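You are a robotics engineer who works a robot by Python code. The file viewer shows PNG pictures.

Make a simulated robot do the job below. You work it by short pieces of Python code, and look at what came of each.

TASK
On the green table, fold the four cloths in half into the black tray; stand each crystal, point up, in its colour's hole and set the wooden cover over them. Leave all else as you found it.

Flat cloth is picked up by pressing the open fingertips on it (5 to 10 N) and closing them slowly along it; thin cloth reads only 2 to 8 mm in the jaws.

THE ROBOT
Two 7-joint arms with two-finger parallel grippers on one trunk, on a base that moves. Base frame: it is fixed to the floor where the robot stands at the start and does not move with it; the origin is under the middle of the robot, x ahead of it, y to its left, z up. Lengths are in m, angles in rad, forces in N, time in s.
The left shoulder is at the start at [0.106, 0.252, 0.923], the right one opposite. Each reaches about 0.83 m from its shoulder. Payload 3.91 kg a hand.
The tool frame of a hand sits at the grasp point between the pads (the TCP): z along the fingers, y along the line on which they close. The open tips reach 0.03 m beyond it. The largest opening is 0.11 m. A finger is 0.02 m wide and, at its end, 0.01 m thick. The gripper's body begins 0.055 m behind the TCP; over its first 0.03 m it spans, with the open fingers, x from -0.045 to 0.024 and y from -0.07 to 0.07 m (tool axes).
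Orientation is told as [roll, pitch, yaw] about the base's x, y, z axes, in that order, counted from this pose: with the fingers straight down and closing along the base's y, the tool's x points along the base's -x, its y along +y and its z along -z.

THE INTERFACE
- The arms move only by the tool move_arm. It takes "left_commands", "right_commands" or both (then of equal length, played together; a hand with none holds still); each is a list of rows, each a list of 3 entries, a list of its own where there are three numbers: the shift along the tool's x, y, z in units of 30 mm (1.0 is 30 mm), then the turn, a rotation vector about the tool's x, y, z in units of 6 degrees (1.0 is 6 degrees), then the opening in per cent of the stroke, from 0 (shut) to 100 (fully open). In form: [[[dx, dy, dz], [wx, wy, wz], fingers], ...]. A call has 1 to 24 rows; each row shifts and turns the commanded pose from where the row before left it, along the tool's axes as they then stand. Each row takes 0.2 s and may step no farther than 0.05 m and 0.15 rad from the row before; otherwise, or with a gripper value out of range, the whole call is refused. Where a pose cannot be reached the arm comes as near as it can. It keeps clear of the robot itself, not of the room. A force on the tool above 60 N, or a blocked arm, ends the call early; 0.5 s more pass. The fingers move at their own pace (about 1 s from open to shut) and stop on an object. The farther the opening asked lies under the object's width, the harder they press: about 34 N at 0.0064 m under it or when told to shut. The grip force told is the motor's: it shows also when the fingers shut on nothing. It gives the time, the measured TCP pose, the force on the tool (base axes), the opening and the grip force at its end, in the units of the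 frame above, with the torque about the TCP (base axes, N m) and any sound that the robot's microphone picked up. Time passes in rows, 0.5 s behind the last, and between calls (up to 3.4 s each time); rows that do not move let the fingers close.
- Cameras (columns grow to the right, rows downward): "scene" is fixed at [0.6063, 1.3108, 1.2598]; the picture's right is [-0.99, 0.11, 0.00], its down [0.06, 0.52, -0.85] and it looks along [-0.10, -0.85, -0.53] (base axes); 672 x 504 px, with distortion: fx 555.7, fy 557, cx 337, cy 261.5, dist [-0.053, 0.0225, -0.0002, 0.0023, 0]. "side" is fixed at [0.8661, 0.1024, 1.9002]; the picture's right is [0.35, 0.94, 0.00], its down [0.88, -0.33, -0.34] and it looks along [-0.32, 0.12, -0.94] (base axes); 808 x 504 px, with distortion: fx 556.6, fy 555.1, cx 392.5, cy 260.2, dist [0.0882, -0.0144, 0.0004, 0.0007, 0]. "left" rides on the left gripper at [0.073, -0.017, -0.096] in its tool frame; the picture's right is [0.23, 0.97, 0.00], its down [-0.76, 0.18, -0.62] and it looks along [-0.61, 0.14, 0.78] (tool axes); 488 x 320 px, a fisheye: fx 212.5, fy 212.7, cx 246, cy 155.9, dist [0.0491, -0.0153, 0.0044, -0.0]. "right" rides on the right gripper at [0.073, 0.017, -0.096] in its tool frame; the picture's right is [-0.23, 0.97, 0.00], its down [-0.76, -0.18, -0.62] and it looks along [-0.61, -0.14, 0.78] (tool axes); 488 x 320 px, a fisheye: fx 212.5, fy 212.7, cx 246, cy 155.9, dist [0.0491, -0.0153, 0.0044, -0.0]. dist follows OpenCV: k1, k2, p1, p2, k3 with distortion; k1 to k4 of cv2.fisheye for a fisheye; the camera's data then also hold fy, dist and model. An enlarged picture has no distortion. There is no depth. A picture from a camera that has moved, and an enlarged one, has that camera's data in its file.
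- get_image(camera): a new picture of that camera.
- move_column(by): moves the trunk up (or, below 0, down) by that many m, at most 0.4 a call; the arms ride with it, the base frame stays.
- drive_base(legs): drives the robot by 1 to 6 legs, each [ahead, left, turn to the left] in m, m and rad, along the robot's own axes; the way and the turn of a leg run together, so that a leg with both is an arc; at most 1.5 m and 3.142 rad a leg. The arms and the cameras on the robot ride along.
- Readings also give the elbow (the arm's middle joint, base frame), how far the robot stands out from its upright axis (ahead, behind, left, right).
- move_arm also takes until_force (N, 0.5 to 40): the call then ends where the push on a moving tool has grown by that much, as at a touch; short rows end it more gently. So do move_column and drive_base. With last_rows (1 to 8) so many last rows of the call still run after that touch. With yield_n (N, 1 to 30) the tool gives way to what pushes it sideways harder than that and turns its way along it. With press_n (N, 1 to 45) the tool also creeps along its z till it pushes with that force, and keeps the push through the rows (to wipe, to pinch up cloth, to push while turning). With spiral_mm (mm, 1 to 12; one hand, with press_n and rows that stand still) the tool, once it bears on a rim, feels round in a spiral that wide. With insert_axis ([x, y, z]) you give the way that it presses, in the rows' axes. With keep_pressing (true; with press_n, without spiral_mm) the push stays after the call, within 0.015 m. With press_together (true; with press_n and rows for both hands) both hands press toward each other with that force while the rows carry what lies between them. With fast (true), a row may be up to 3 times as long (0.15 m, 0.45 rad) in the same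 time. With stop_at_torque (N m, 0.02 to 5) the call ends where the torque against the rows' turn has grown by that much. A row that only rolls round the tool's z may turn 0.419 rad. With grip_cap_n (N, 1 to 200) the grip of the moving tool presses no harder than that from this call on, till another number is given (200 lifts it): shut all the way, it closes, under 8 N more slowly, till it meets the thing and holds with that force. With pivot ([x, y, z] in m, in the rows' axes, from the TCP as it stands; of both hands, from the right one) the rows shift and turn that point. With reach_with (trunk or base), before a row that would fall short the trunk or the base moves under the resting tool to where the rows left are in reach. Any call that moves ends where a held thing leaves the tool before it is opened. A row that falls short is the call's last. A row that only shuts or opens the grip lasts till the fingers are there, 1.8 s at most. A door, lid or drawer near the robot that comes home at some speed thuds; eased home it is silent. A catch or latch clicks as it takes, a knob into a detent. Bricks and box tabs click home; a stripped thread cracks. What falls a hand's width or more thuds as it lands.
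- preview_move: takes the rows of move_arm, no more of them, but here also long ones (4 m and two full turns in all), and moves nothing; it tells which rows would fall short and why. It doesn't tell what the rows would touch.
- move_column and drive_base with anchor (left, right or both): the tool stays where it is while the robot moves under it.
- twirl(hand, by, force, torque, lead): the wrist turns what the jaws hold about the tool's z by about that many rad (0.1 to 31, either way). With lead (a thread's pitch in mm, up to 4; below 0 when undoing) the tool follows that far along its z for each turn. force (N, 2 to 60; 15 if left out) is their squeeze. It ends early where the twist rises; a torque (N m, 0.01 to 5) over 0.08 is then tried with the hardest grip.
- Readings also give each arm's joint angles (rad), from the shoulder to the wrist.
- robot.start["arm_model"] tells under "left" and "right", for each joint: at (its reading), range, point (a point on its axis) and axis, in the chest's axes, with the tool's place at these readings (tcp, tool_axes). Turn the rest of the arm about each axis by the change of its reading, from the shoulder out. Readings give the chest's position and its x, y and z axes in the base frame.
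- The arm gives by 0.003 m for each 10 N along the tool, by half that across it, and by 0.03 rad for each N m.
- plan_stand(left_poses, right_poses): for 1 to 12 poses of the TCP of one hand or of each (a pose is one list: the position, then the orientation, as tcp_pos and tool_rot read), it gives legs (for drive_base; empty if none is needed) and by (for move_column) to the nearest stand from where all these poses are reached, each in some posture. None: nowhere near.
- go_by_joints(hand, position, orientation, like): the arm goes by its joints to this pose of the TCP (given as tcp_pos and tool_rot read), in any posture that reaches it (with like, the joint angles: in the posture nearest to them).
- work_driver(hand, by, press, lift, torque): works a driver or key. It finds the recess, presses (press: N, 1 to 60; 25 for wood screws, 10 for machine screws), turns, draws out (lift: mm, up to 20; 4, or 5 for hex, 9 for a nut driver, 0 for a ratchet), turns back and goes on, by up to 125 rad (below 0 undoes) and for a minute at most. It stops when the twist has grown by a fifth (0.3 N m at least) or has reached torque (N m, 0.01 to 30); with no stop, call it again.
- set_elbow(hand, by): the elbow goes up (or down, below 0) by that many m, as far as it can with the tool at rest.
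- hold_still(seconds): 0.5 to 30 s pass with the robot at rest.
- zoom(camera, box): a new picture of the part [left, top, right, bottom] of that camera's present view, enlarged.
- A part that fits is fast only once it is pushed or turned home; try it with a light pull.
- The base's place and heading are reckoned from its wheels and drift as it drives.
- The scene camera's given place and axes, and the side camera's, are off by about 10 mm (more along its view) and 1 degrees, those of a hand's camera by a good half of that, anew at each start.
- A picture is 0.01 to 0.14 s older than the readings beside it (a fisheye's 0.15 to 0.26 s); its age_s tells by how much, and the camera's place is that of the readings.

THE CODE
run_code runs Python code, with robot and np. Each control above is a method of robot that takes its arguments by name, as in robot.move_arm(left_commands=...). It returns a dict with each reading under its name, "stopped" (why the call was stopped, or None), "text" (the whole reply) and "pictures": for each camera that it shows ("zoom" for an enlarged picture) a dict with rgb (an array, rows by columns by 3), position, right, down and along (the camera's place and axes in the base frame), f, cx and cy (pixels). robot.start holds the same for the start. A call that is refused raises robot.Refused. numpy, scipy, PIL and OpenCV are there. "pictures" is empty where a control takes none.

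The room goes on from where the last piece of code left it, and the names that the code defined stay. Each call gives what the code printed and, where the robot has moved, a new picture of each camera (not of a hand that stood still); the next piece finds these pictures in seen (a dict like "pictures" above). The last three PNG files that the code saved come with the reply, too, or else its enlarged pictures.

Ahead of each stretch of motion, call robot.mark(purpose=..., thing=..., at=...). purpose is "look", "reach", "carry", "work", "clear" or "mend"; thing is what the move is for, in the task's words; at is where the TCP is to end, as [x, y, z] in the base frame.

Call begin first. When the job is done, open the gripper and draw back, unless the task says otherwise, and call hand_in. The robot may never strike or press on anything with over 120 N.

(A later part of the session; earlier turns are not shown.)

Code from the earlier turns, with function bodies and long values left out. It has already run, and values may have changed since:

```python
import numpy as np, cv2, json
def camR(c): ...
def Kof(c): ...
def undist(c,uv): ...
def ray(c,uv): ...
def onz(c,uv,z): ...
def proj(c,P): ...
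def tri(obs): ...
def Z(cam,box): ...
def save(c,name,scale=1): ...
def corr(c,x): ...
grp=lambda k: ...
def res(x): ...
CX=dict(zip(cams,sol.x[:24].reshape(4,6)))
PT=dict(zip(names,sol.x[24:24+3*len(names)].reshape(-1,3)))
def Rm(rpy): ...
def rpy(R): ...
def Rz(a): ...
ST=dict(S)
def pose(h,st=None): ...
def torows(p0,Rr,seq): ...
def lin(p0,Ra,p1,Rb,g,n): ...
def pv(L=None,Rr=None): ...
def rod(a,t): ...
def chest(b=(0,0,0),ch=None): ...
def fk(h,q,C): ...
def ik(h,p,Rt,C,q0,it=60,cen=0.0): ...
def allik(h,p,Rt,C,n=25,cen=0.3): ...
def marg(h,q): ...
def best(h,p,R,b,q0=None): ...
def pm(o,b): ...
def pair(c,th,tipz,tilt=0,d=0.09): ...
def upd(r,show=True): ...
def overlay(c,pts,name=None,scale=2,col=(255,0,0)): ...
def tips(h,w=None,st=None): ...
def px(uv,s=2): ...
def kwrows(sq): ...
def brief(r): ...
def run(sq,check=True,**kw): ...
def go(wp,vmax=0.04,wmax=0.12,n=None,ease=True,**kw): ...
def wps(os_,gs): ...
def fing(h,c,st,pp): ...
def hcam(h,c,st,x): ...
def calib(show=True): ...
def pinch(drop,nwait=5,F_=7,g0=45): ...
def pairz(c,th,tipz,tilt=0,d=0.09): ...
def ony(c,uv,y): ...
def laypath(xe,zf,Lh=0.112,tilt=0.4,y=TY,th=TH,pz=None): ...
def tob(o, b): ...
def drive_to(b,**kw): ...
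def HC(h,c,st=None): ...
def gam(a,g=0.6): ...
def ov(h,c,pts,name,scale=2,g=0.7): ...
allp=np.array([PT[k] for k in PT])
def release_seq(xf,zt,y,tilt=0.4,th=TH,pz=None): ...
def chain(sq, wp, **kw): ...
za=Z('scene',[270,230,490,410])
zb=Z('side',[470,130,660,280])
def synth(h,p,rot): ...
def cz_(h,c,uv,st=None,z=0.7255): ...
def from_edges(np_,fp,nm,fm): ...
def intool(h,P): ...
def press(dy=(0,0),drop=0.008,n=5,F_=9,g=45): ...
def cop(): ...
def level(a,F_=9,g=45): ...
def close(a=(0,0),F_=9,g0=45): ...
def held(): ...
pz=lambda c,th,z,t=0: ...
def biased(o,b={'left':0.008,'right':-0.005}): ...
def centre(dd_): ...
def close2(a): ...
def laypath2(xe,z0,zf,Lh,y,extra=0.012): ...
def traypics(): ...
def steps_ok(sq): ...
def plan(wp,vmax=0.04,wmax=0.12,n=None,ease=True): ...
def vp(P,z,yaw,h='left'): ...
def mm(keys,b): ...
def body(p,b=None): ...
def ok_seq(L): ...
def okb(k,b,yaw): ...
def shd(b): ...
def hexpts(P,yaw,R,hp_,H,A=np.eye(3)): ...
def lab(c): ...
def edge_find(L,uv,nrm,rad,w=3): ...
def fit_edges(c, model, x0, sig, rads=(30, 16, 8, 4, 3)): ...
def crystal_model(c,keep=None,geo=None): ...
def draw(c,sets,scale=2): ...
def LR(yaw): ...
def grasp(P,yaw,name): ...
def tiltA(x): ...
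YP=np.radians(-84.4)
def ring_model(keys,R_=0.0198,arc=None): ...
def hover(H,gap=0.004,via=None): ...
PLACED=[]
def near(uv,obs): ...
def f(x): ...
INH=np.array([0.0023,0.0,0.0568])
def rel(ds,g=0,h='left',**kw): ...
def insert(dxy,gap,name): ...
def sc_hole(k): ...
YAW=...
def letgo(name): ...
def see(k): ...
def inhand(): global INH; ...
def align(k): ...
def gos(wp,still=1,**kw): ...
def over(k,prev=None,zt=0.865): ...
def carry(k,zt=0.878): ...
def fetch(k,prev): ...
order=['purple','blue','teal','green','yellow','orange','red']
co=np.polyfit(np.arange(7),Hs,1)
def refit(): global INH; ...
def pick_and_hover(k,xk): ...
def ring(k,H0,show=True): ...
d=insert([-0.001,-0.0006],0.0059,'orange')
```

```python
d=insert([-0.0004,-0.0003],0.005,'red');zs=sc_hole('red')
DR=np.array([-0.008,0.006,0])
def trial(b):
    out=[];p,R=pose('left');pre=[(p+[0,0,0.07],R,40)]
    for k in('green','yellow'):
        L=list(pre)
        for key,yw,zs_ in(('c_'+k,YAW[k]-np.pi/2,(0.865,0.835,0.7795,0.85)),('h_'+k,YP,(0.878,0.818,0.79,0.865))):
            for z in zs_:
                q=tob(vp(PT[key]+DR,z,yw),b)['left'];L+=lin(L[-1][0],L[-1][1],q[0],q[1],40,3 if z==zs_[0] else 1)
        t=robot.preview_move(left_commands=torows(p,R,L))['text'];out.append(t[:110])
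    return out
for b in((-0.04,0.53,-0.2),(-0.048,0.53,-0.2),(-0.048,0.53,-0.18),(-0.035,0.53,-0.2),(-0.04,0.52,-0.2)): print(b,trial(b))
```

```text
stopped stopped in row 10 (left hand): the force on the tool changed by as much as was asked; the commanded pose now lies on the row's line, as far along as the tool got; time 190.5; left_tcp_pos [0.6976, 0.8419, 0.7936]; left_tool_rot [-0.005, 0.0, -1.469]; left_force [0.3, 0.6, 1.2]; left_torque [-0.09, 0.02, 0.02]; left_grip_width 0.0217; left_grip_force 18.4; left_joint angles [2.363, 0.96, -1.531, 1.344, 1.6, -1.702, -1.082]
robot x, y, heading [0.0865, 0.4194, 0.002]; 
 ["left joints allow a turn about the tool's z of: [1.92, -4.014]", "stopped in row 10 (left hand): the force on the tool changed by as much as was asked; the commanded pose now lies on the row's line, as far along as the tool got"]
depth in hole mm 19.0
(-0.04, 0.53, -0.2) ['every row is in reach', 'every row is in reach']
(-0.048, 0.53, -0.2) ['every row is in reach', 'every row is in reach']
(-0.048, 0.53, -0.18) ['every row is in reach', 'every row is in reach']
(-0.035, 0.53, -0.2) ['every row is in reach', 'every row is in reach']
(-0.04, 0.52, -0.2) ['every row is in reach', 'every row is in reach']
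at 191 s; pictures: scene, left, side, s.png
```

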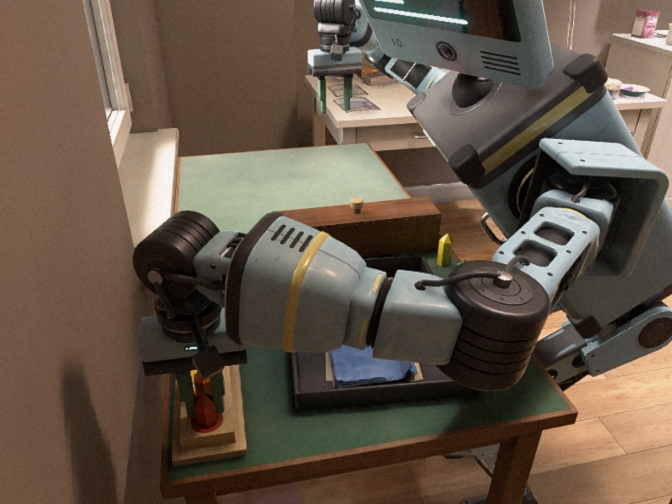

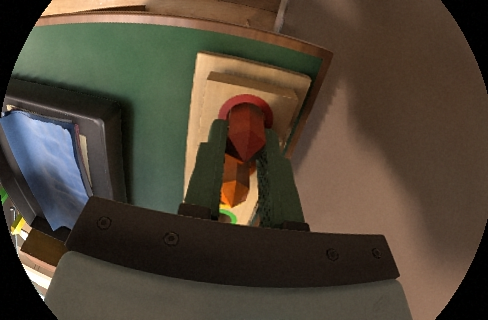

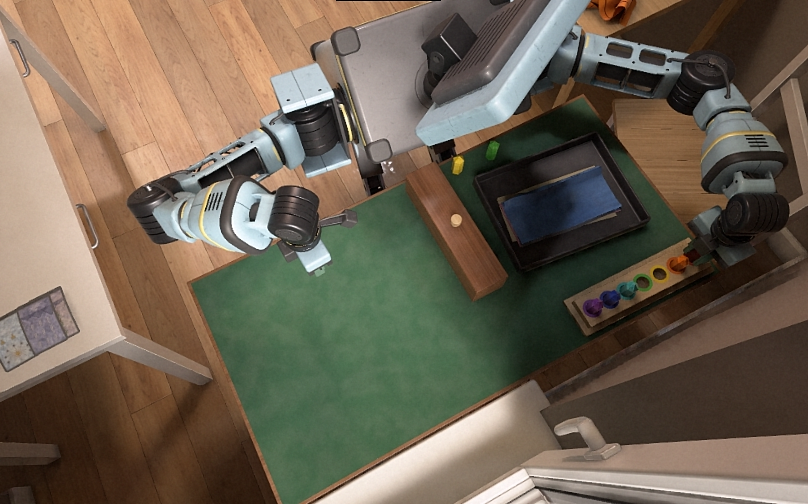

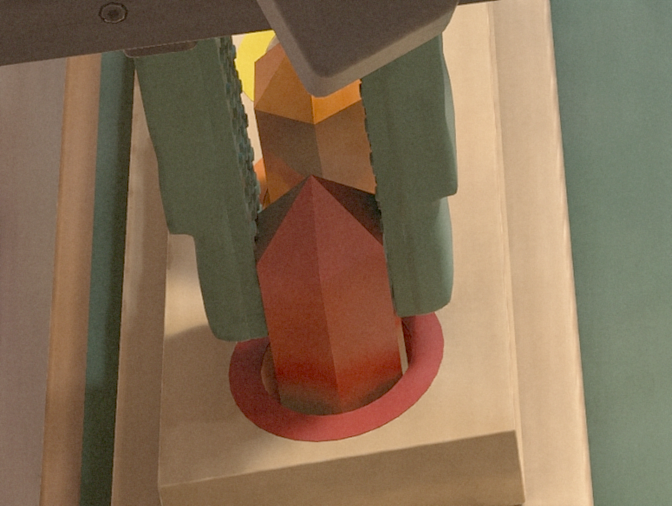

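```python
PLACED.append('red');BM=(-0.042,0.53,-0.2)
run(letgo('red'))
ow={'left':(np.r_[(PT['c_green']+DR)[:2],0.85],LR(YAW['green']-np.pi/2))};o=tob(ow,BM)['left'];p,R=pose('left');print(o[0])
robot.mark(purpose='reach',thing='green crystal',at=ow['left'][0].tolist())
go({'left':[(p+[-0.03,-0.015,0.025],R,38),(o[0],o[1],38)]},vmax=0.042)
r=drive_to(BM)
xk,q=see('green')
```

```text
time 192.2; left_tcp_pos [0.698, 0.8426, 0.8397]; left_tool_rot [-0.003, -0.002, -1.469]; left_force [-0.4, 0.2, 1.2]; left_torque [-0.04, -0.05, 0.0]; left_grip_width 0.0418; left_grip_force 0.0; left_joint angles [2.428, 0.937, -1.491, 1.302, 1.609, -1.799, -1.096]
robot x, y, heading [0.0865, 0.4194, 0.002]; 
 ["left joints allow a turn about the tool's z of: [1.745, -4.014]"]
[0.4114 0.5205 0.85  ]
time 195.2; left_tcp_pos [0.4104, 0.5217, 0.8513]; left_tool_rot [-0.006, 0.0, -1.627]; left_force [-0.4, 0.1, 0.7]; left_torque [-0.02, -0.05, 0.02]; left_grip_width 0.0418; left_grip_force 0.1; left_joint angles [2.604, 0.555, -1.417, 2.386, 2.012, -1.583, 0.229]
robot x, y, heading [0.0865, 0.4194, 0.002]; 
 ["left joints allow a turn about the tool's z of: [3.316, -0.349]"]
time 197.0; left_tcp_pos [0.2938, 0.5634, 0.8514]; left_tool_rot [-0.009, 0.0, -1.836]; left_force [-0.1, 0.1, 1.0]; left_torque [-0.02, 0.0, 0.01]; left_grip_width 0.0418; left_grip_force 0.0; left_joint angles [2.602, 0.555, -1.415, 2.382, 2.016, -1.585, 0.222]
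robot x, y, heading [-0.0459, 0.5314, -0.203]; 
 []
green [ 0.2949  0.565   0.7239 -0.239   0.0013  0.014 ] fit 0.9875 vs expected [-1.7  1.2] yaw deg [-13.6934 -14.8548]
at 197 s; pictures: scene, right, left, side, l.png
```

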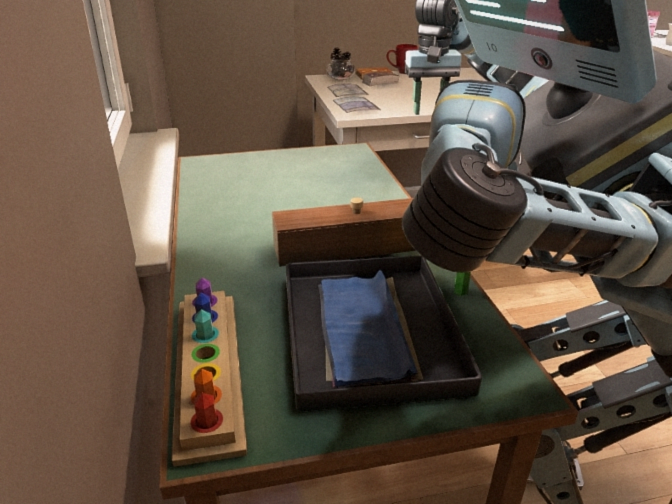

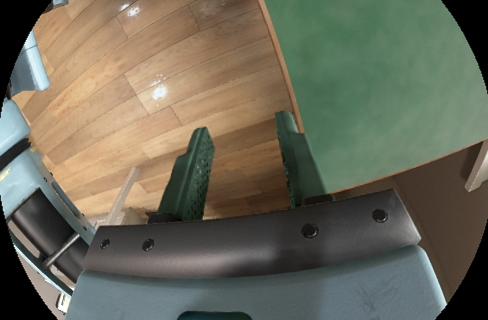

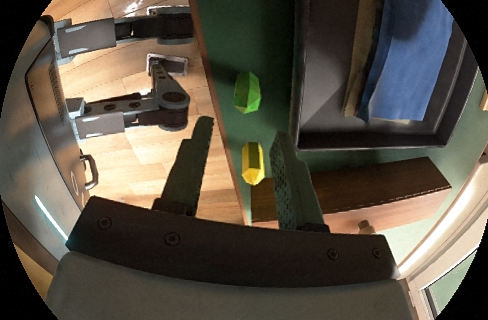

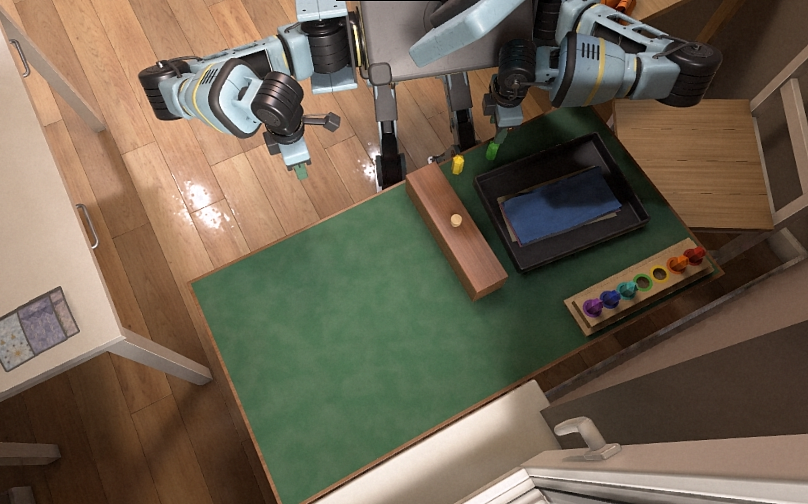

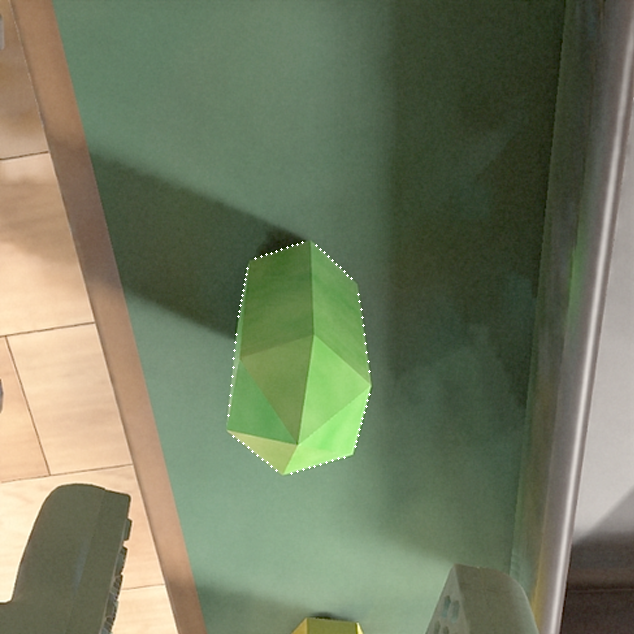

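```python
DRH=np.array([-0.009,0.008,0])
def pick_and_hover(k,xk):
    grasp(xk[:2]+[0.0003,0],xk[3]-np.pi/2,k);a=inhand();save(a,'g.png')
    assert 0.019<ST['left_grip_width']<0.0235
    carry(k,0.858);refit();return align(k)
m=pick_and_hover('green',xk)
```

```text
time 199.2; left_tcp_pos [0.2956, 0.5653, 0.7799]; left_tool_rot [-0.009, 0.002, -1.81]; left_force [-0.1, 0.0, 1.0]; left_torque [0.01, 0.03, 0.01]; left_grip_width 0.0217; left_grip_force 18.8; left_joint angles [2.463, 0.555, -1.553, 2.456, 1.778, -1.518, 0.291]
robot x, y, heading [-0.0463, 0.5317, -0.203]; 
 ["left joints allow a turn about the tool's z of: [3.316, -2.793]"]
in hand [-0.0001 -0.0002  0.0571] [-0.0021  0.0004  0.0148] 0.9166666666666666
time 203.2; left_tcp_pos [0.7097, 0.7208, 0.8196]; left_tool_rot [-0.002, -0.004, -1.471]; left_force [-0.2, 0.3, 0.2]; left_torque [-0.05, -0.04, 0.02]; left_grip_width 0.0217; left_grip_force 19.6; left_joint angles [2.41, 0.553, -1.557, 0.853, 1.607, -1.716, -0.963]
robot x, y, heading [-0.0463, 0.5317, -0.203]; 
 ["left joints allow a turn about the tool's z of: [1.92, -3.84]"]
refit [-0.0002  0.0002  0.0571] -0.004793920978597261 0.9354838709677419
hole [ 0.7132  0.7228  0.7577 -0.0153  0.0048 -0.0028  0.0196] fit 1.0 diff mm [ 3.33  2.43 -4.75]
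offset mm: hand [-3.36 -2.5   4.7 ] scene [-3.53 -2.52  5.52] (1.0, 0.87) both [-3.63 -1.77  6.15]
at 203 s; pictures: scene, left, side, g.png, l.png
```

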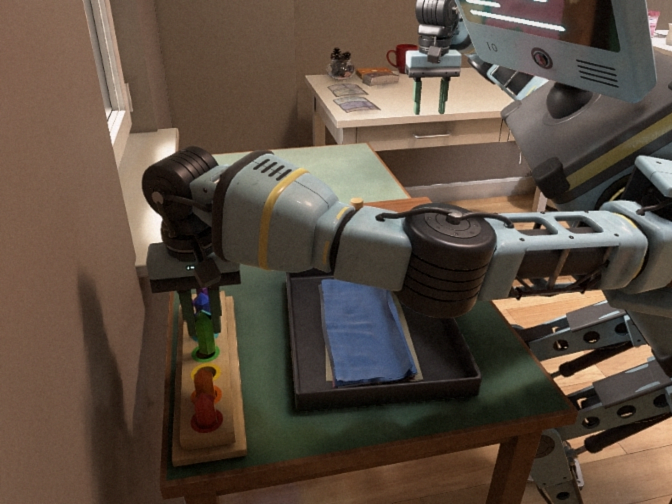

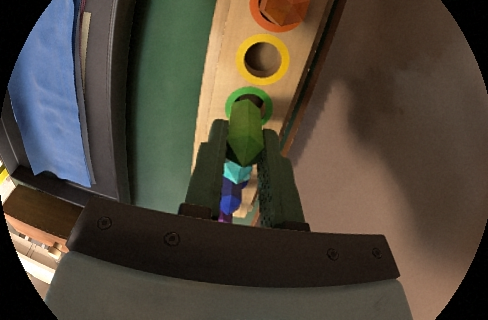

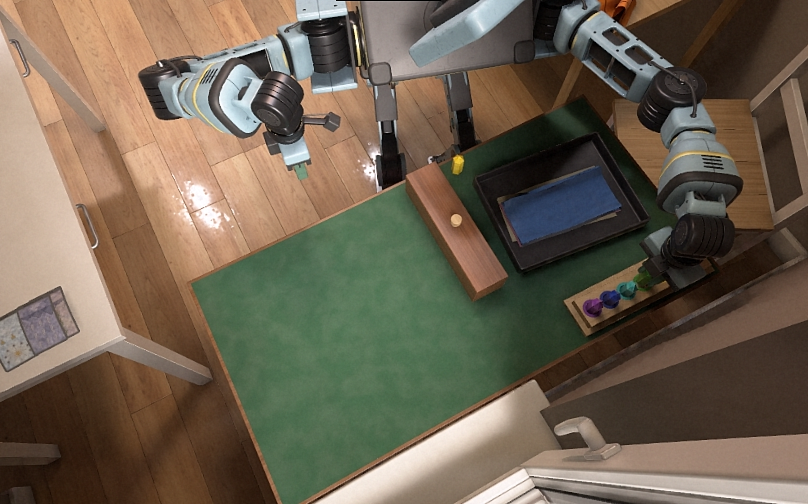

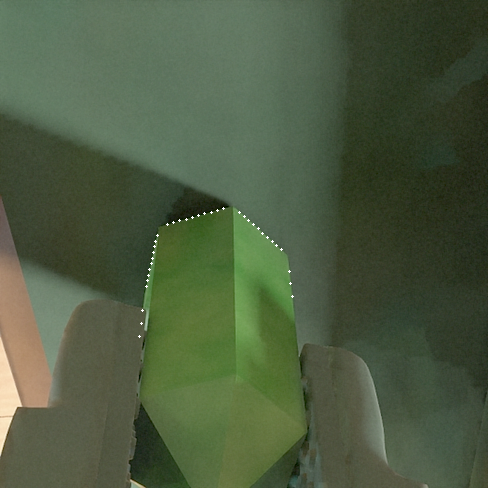

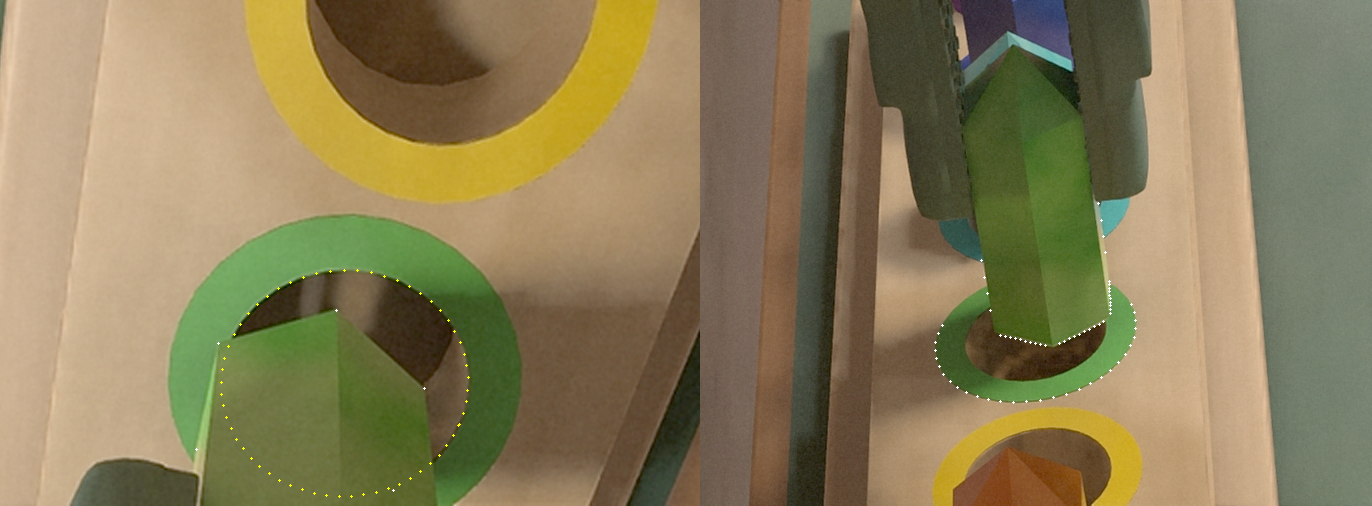

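```python
d=insert([0.0035,0.002],0.0056,'green');zs=sc_hole('green')
```

```text
stopped stopped in row 10 (left hand): the force on the tool changed by as much as was asked; the commanded pose now lies on the row's line, as far along as the tool got; time 205.8; left_tcp_pos [0.7132, 0.7227, 0.7952]; left_tool_rot [0.0, -0.002, -1.471]; left_force [0.0, 0.3, 0.8]; left_torque [0.0, -0.05, 0.03]; left_grip_width 0.0217; left_grip_force 19.2; left_joint angles [2.365, 0.555, -1.548, 0.852, 1.587, -1.679, -0.97]
robot x, y, heading [-0.0463, 0.5317, -0.203]; 
 ["left joints allow a turn about the tool's z of: [1.92, -3.84]", "stopped in row 10 (left hand): the force on the tool changed by as much as was asked; the commanded pose now lies on the row's line, as far along as the tool got"]
depth in hole mm 18.8
at 206 s; pictures: scene, left, side, s.png
```

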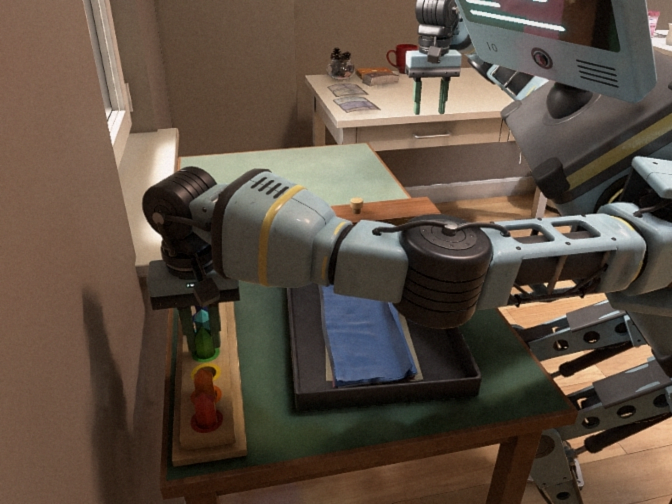

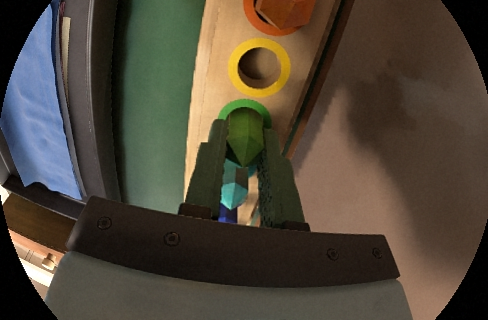

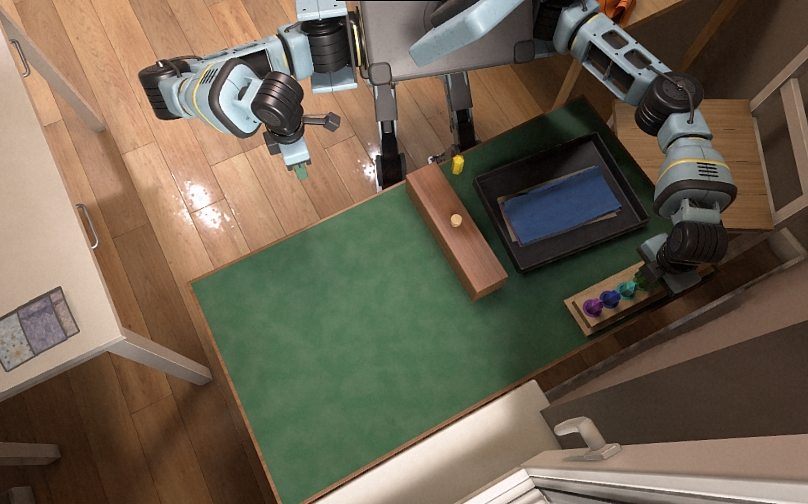

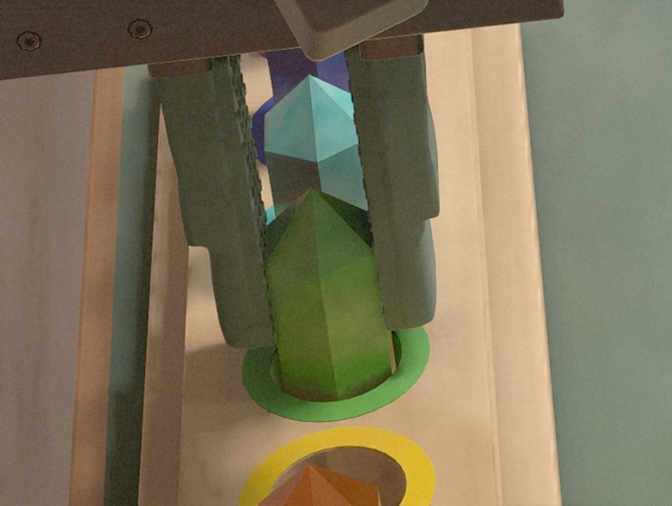

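```python
PLACED.append('green');DRH=np.array([-0.0058,0.0102,0]);DR=np.array([-0.0085,0.0065,0])
def pick_and_hover(k,xk):
    grasp(xk[:2]+[0.0003,0],xk[3]-np.pi/2,k);a=inhand();save(a,'g.png')
    assert 0.019<ST['left_grip_width']<0.0235
    carry(k,0.868);refit();return align(k)
m=fetch('yellow','green')
```

```text
time 207.3; left_tcp_pos [0.7131, 0.7229, 0.8412]; left_tool_rot [0.0, -0.004, -1.471]; left_force [0.3, 0.2, 0.9]; left_torque [-0.04, 0.04, 0.01]; left_grip_width 0.0418; left_grip_force 0.1; left_joint angles [2.431, 0.525, -1.522, 0.789, 1.581, -1.761, -0.998]
robot x, y, heading [-0.0463, 0.5317, -0.203]; 
 ["left joints allow a turn about the tool's z of: [1.92, -4.014]"]
time 210.7; left_tcp_pos [0.2995, 0.4735, 0.8354]; left_tool_rot [-0.007, 0.004, -1.217]; left_force [0.1, 0.1, 1.3]; left_torque [-0.03, 0.03, 0.01]; left_grip_width 0.0418; left_grip_force 0.1; left_joint angles [2.545, 0.274, -1.47, 2.154, 1.899, -1.566, 0.88]
robot x, y, heading [-0.0463, 0.5317, -0.203]; 
 ["left joints allow a turn about the tool's z of: [3.84, -0.175]"]
yellow [ 0.3013  0.4709  0.7216  0.3734 -0.0021  0.0016] fit 1.0 vs expected [ 1.  -2.1] yaw deg [21.3921 20.4552]
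time 213.0; left_tcp_pos [0.3018, 0.4712, 0.7799]; left_tool_rot [-0.005, -0.007, -1.199]; left_force [0.0, 0.2, 1.6]; left_torque [-0.03, 0.02, 0.02]; left_grip_width 0.022; left_grip_force 17.6; left_joint angles [2.452, 0.269, -1.571, 2.192, 1.744, -1.501, 0.923]
robot x, y, heading [-0.0463, 0.5317, -0.203]; 
 ["left joints allow a turn about the tool's z of: [3.84, -2.269]"]
in hand [0.002  0.0006 0.0571] [-0.0075  0.0004 -0.0044] 1.0
time 217.4; left_tcp_pos [0.7087, 0.7637, 0.8201]; left_tool_rot [-0.005, 0.003, -1.466]; left_force [0.2, 0.4, 0.1]; left_torque [-0.05, 0.04, 0.02]; left_grip_width 0.0217; left_grip_force 17.5; left_joint angles [2.405, 0.627, -1.541, 0.866, 1.583, -1.733, -1.019]
robot x, y, heading [-0.0463, 0.5317, -0.203]; 
 ["left joints allow a turn about the tool's z of: [1.92, -4.014]"]
refit [0.0021 0.0001 0.0571] -0.008717446070335495 1.0
hole [ 0.7079  0.7647  0.7576 -0.0137  0.0049  0.0001  0.0196] fit 0.9642857142857143 diff mm [-0.35 -1.18 -5.44]
offset mm: hand [0.31 1.11 5.45] scene [-0.41  1.1   5.7 ] (0.82, 0.71) both [-0.11  1.32  5.91]
at 217 s; pictures: scene, left, side, see.png, g.png, l.png
```

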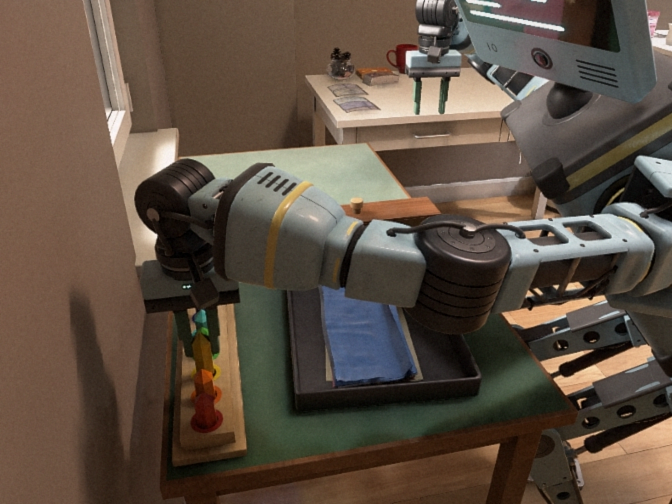

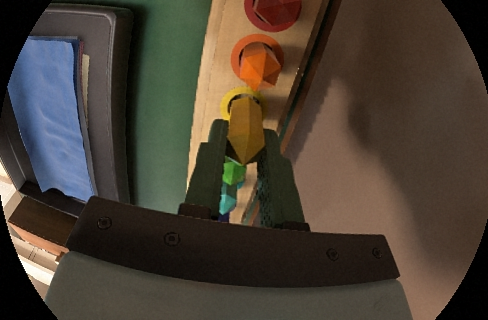

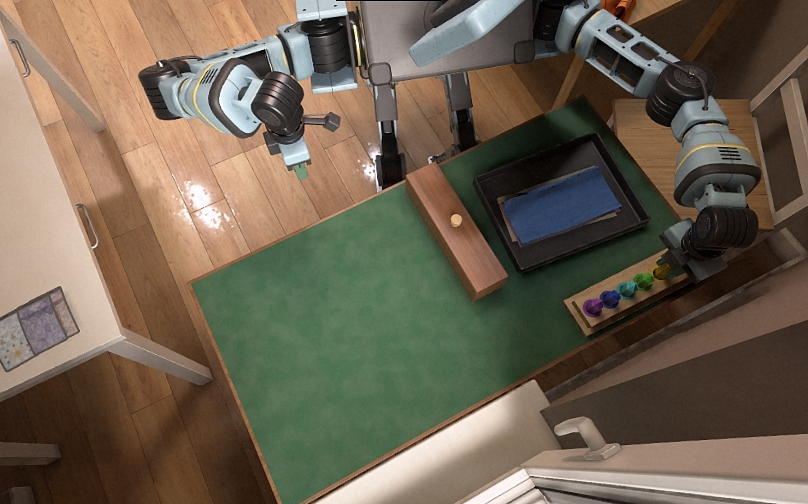

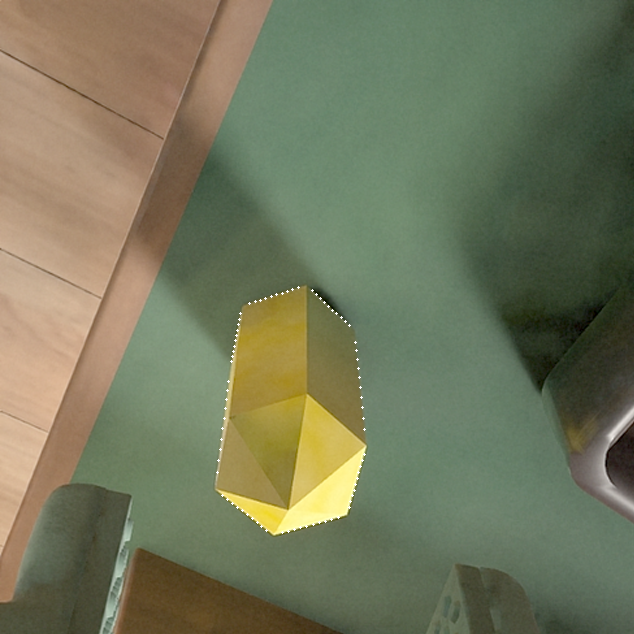

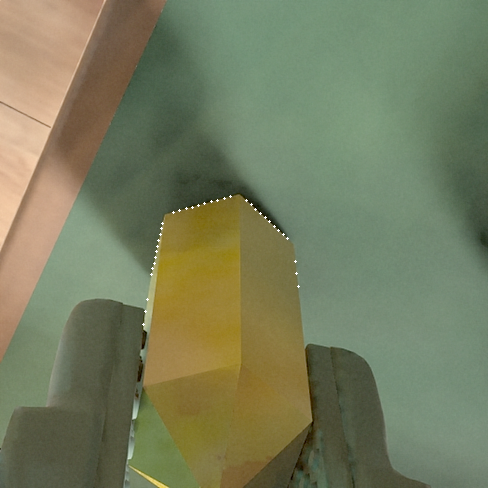

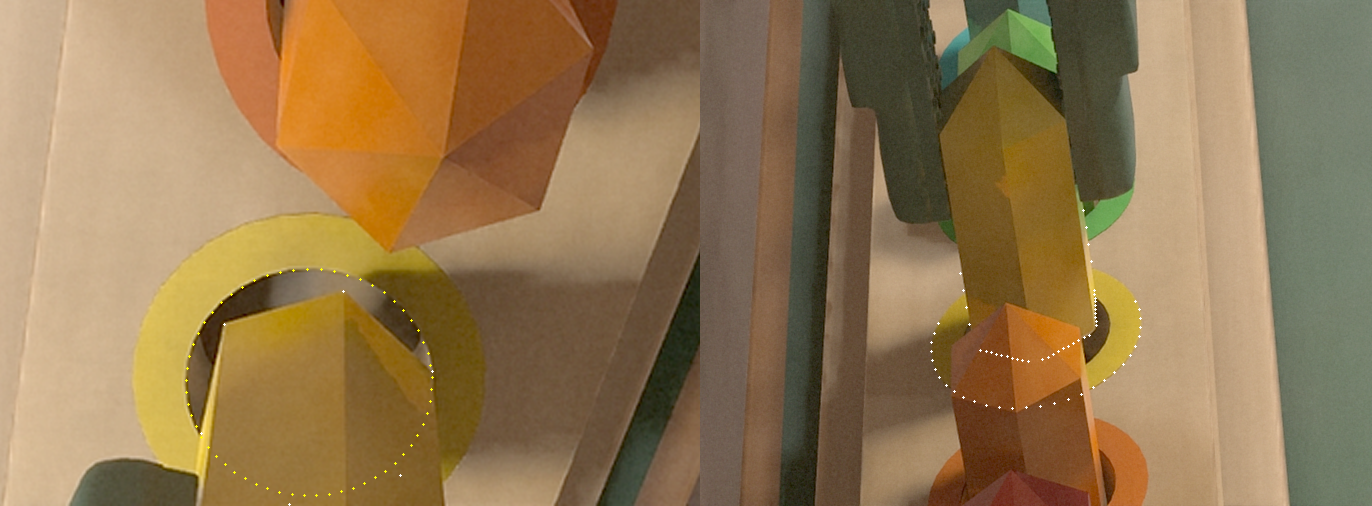

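```python
d=insert([0.0,-0.0014],0.0058,'yellow')
zt1=corr(Z('scene',[345,255,425,315]),CX['scene']);zt2=corr(Z('side',[490,180,550,230]),CX['side'])
save(np.hstack([gam(zt1['rgb']),gam(zt2['rgb'])[:506]]),'a.png');zs=sc_hole('yellow')
```

```text
stopped stopped in row 10 (left hand): the force on the tool changed by as much as was asked; the commanded pose now lies on the row's line, as far along as the tool got; time 220.0; left_tcp_pos [0.7084, 0.7619, 0.7955]; left_tool_rot [-0.005, 0.003, -1.464]; left_force [0.2, 0.3, 1.5]; left_torque [-0.03, 0.0, 0.01]; left_grip_width 0.0217; left_grip_force 17.0; left_joint angles [2.36, 0.639, -1.531, 0.894, 1.567, -1.696, -1.004]
robot x, y, heading [-0.0463, 0.5317, -0.203]; 
 ["left joints allow a turn about the tool's z of: [1.92, -4.014]", "stopped in row 10 (left hand): the force on the tool changed by as much as was asked; the commanded pose now lies on the row's line, as far along as the tool got"]
depth in hole mm 18.8
at 220 s; pictures: scene, left, side, a.png, s.png
```

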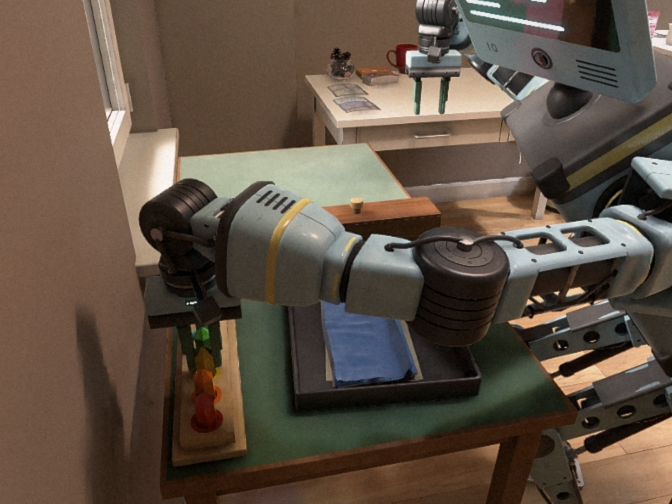

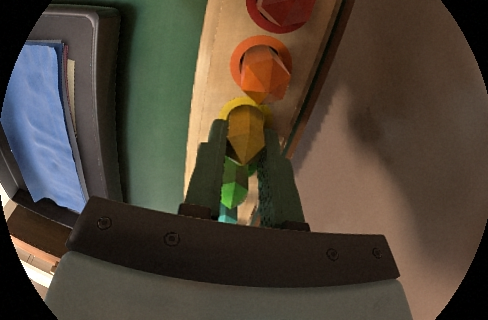

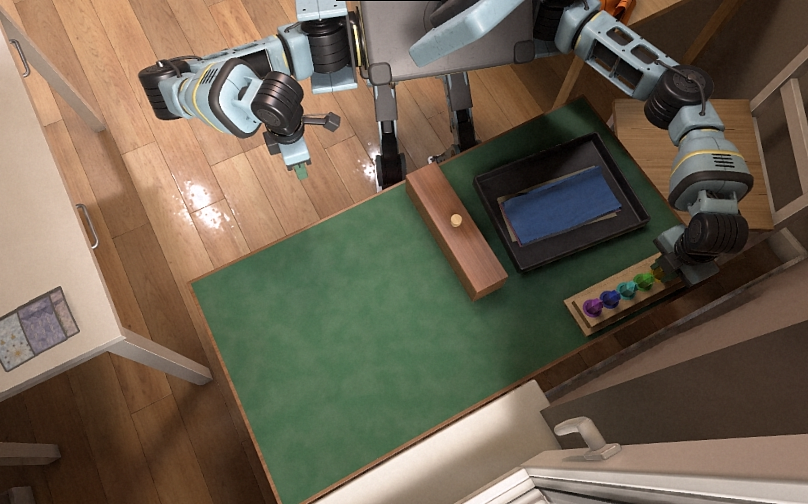

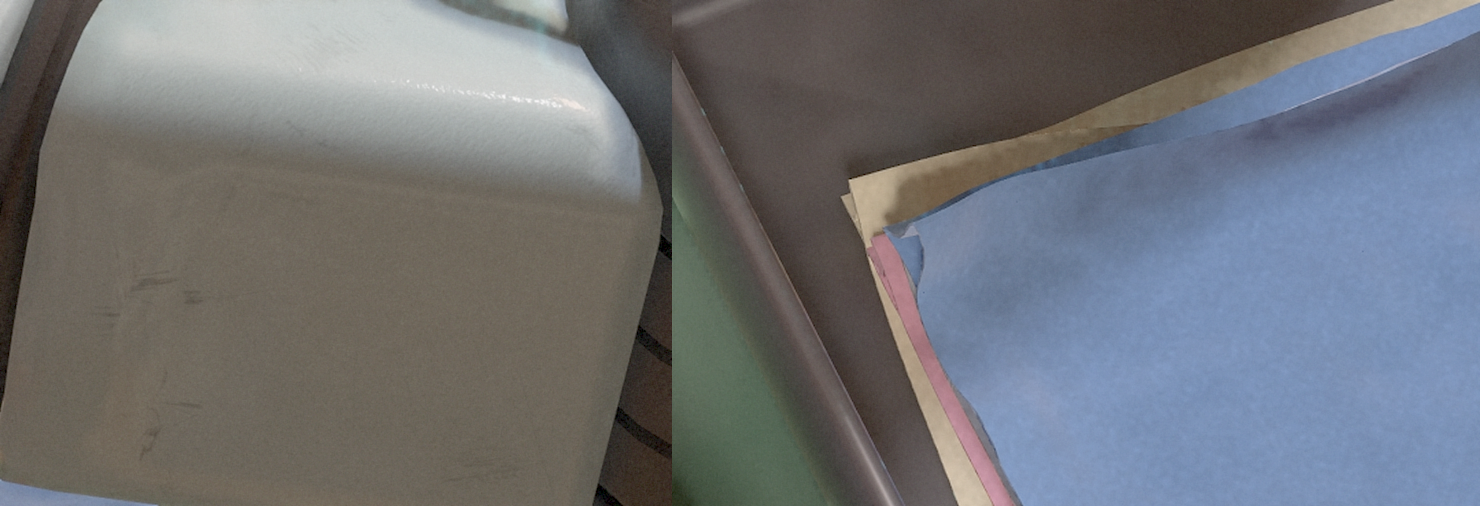

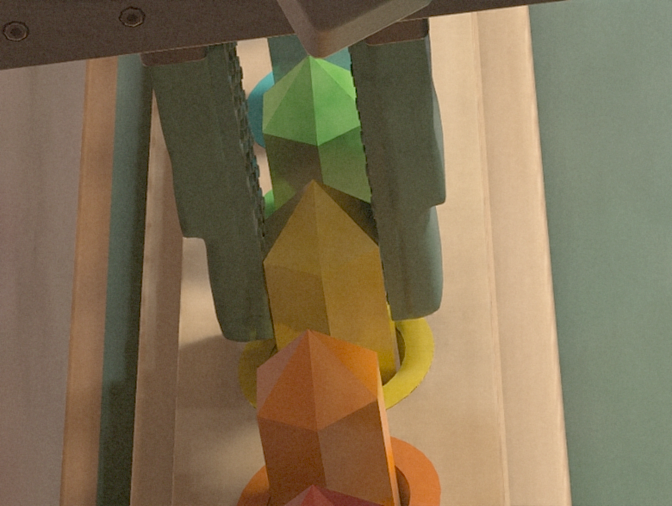

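```python
PLACED.append('yellow')
ca_=corr(za,CX['scene']);cb_=corr(zb,CX['side'])
print('blue fold -y',tri([(ca_,(337,111)),(zt2,(214,229))]),'far corner',tri([(ca_,(172,140)),(cb_,(936-672,387))]))
print('blue fold +y',tri([(ca_,(426,381)),(cb_,(1199-672,140))]),'far +y',tri([(ca_,(214,420)),(cb_,(1266-672,258))]))
cc_=np.array([PT[k][:2] for k in('cov_n-','cov_n+','cov_f+','cov_f-')]);cc=cc_.mean(0);v=(cc_[2]+cc_[3]-cc_[0]-cc_[1])/2;AC=np.arctan2(v[1],v[0])
bb=np.array([PT[k][:2] for k in('blk_n-','blk_f-','blk_f+','blk_n+')]);AH=np.arctan2(co[0][1],co[0][0])
print('cover',cc,np.degrees(AC),np.linalg.norm(v),'knob',PT['knob'],'block',bb.mean(0),PT['h_green'],np.degrees(AH),np.linalg.norm(bb[2]+bb[3]-bb[0]-bb[1])/2,np.linalg.norm(bb[1]+bb[2]-bb[0]-bb[3])/2)
DK=np.array([-0.006,0.005,0]);kn=(PT['knob']+DK)[:2];tgt=(PT['h_green']+DRH)[:2]
p,R=pose('left');Ra=LR(AC-np.pi/2);Rb=LR(AH-np.pi/2)
L=[(p+[0,0,0.06],R,40)]
for q_,Q_,n in((np.r_[kn,0.88],Ra,3),(np.r_[kn,0.83],Ra,1),(np.r_[kn,0.92],Ra,1),(np.r_[tgt-[0.09,0.02],0.925],Rb,5),(np.r_[tgt,0.925],Rb,3),(np.r_[tgt,0.843],Rb,2)): L+=lin(L[-1][0],L[-1][1],q_,Q_,40,n)
print(robot.preview_move(left_commands=torows(p,R,L))['text'])
print(best('left',np.r_[tgt,0.925],Rb,tuple(ST['robot x, y, heading'])))
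```

```text
blue fold -y (array([0.4378, 0.5186, 0.751 ]), [0.000993122946764047, 0.0009931229467640694]) far corner (array([0.5419, 0.5216, 0.7378]), [0.0008696695229233257, 0.0008696695229232882])
blue fold +y (array([0.4434, 0.7649, 0.7506]), [0.0047070904894331595, 0.004707090489433029]) far +y (array([0.5416, 0.7685, 0.7407]), [0.0004921444497310125, 0.0004921444497310627])
cover [0.4636 0.3893] 6.505042776053721 0.30818487532409755 knob [0.4641 0.3887 0.8234] block [0.7191 0.7125] [0.7189 0.7124 0.7548] 95.61649696385172 0.296515757466789 0.06294112641048313
every row is in reach
(array([ 2.5607,  0.3973, -1.5015,  0.5354,  1.5576, -1.8939,  0.4471]), 0.11326700135390966, array([0.4289, 0.7945, 1.0172]))
at 220 s; pictures: scene, side
```

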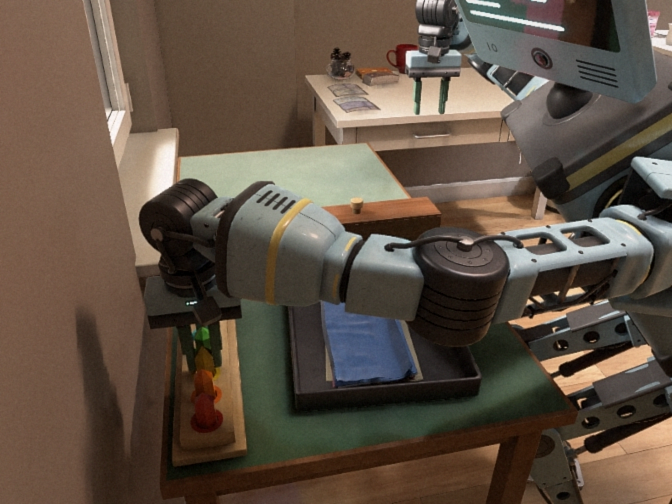

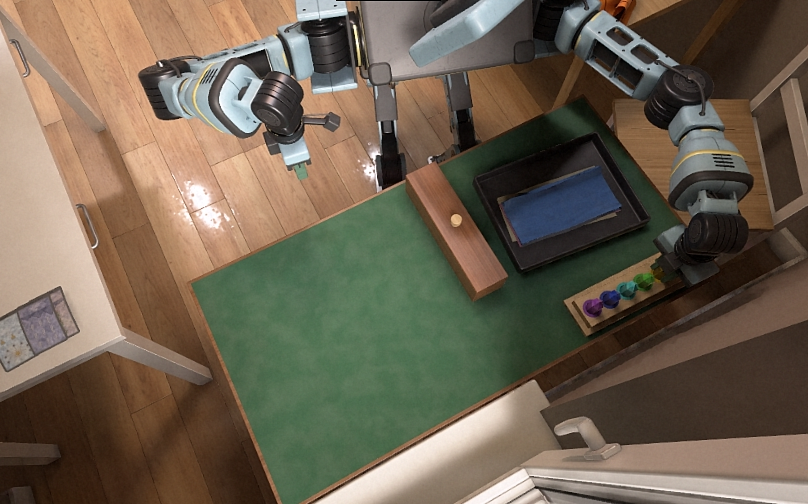

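```python
run(letgo('yellow'));p,R=pose('left');t=np.r_[kn,0.872]
robot.mark(purpose='reach',thing='wooden cover',at=t.tolist())
gos({'left':[(p+[-0.03,-0.02,0.025],R,38),(t+[0.025,0.035,0.012],Ra,40),(t,Ra,40)]},still=2,vmax=0.042)
lk=HC('left',Z('left',[195,60,305,170]))
def circ_model(R_):
    def model(x):
        a=np.linspace(0,2*np.pi,40,endpoint=False)
        def fn(x):
            g=lambda a:x[:3]+x[3]*np.c_[np.cos(a),np.sin(a),0*a];return g(a),g(a+.02)
        return fn
    return model
a=np.linspace(0,6.28,40);save(draw(lk,[(proj(lk,np.r_[kn,0.8254]+0.0115*np.c_[np.cos(a),np.sin(a),0*a]),(255,255,255))],1.5),'l.png')
zh1=corr(Z('side',[550,230,730,345]),CX['side']);ov('side',Z('side',[550,230,730,345]),allp,'h.png',1)
```

```text
time 221.5; left_tcp_pos [0.7077, 0.762, 0.8415]; left_tool_rot [-0.005, 0.003, -1.464]; left_force [0.3, 0.5, 1.0]; left_torque [-0.05, 0.04, 0.01]; left_grip_width 0.0418; left_grip_force 0.0; left_joint angles [2.428, 0.611, -1.503, 0.841, 1.562, -1.78, -1.026]
robot x, y, heading [-0.0463, 0.5317, -0.203]; 
 ["left joints allow a turn about the tool's z of: [1.92, -4.014]"]
time 224.7; left_tcp_pos [0.4572, 0.3945, 0.8713]; left_tool_rot [-0.007, 0.002, -1.461]; left_force [-0.1, 0.6, 0.9]; left_torque [-0.08, 0.01, 0.01]; left_grip_width 0.045; left_grip_force 0.1; left_joint angles [2.489, 0.103, -1.44, 1.435, 1.78, -1.751, 0.11]
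robot x, y, heading [-0.0463, 0.5317, -0.203]; 
 ["left joints allow a turn about the tool's z of: [3.142, -3.142]"]
at 225 s; pictures: scene, left, side, l.png, h.png
```

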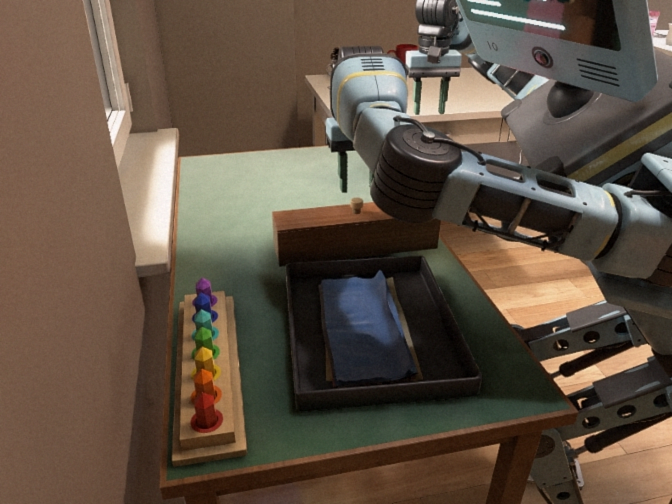

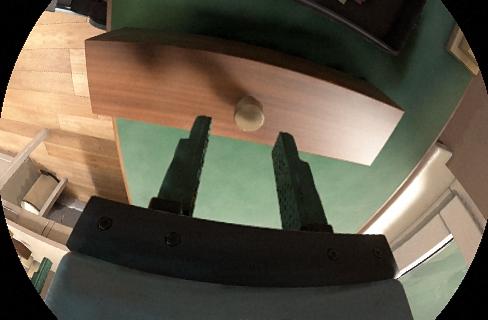

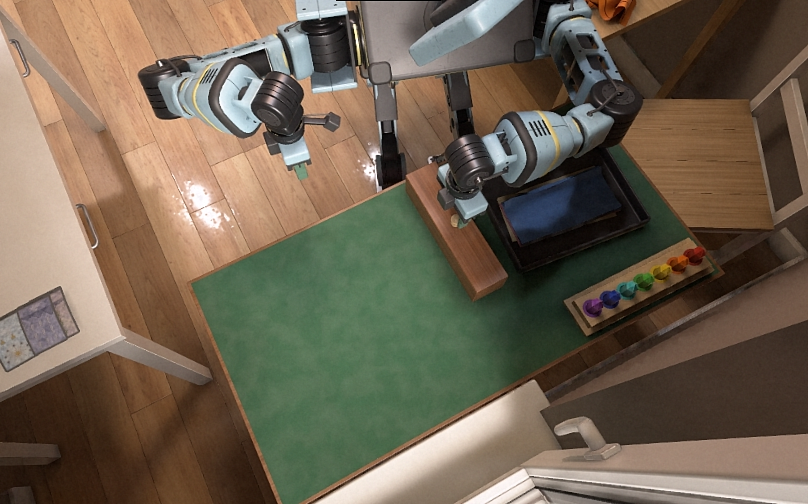

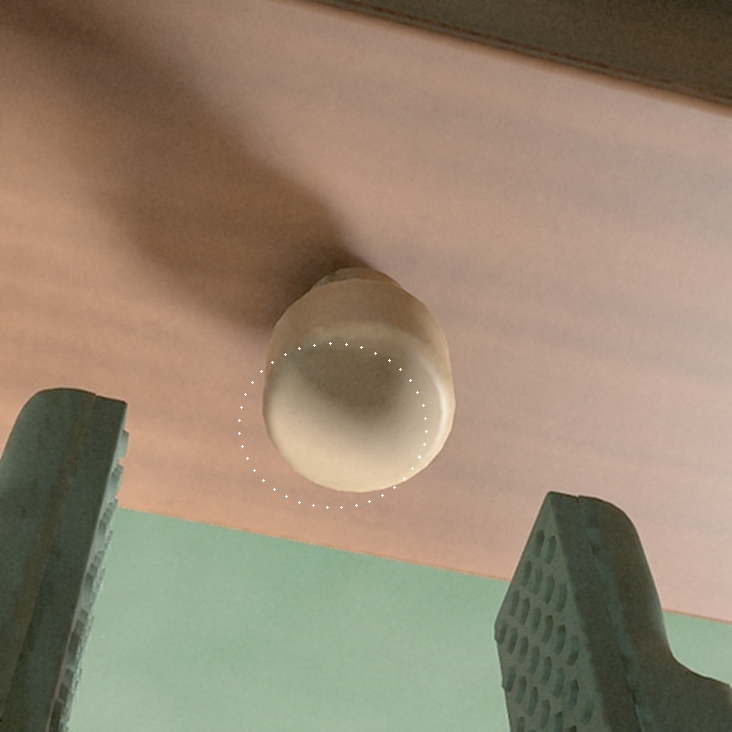

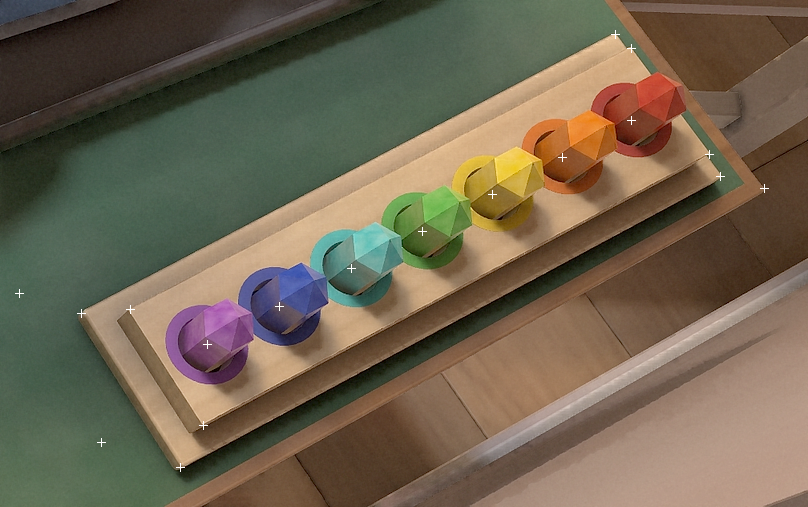

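```python
K=onz(lk,px((359,412),1.5),0.8254);print(K,K[:2]-kn)
g=np.r_[K[:2],0.830];robot.mark(purpose='reach',thing='wooden cover',at=g.tolist())
sq=plan({'left':[(g+[0,0,0.025],Ra,38),(g,Ra,35)]},vmax=0.018);sq['left']+=[(g,Ra,35),(g,Ra,0),(g,Ra,0)]
r=run(sq,grip_cap_n=40);STk=dict(ST);F0=np.array(ST['left_force'])
lk2=HC('left',Z('left',[195,85,305,195]));save(gam(lk2['rgb']),'l.png',1.5)
ov('side',Z('side',[390,150,530,315]),allp,'h.png',1)
```

```text
[0.4604 0.397  0.8254] [0.0023 0.0033]
time 226.6; left_tcp_pos [0.4602, 0.3964, 0.8305]; left_tool_rot [-0.007, 0.002, -1.461]; left_force [0.4, 0.1, 1.0]; left_torque [-0.01, 0.0, 0.01]; left_grip_width 0.0229; left_grip_force 33.9; left_joint angles [2.436, 0.124, -1.492, 1.482, 1.737, -1.684, 0.117]
robot x, y, heading [-0.0463, 0.5317, -0.203]; 
 ["left joints allow a turn about the tool's z of: [3.142, -3.142]"]
at 227 s; pictures: scene, left, side, l.png, h.png
```

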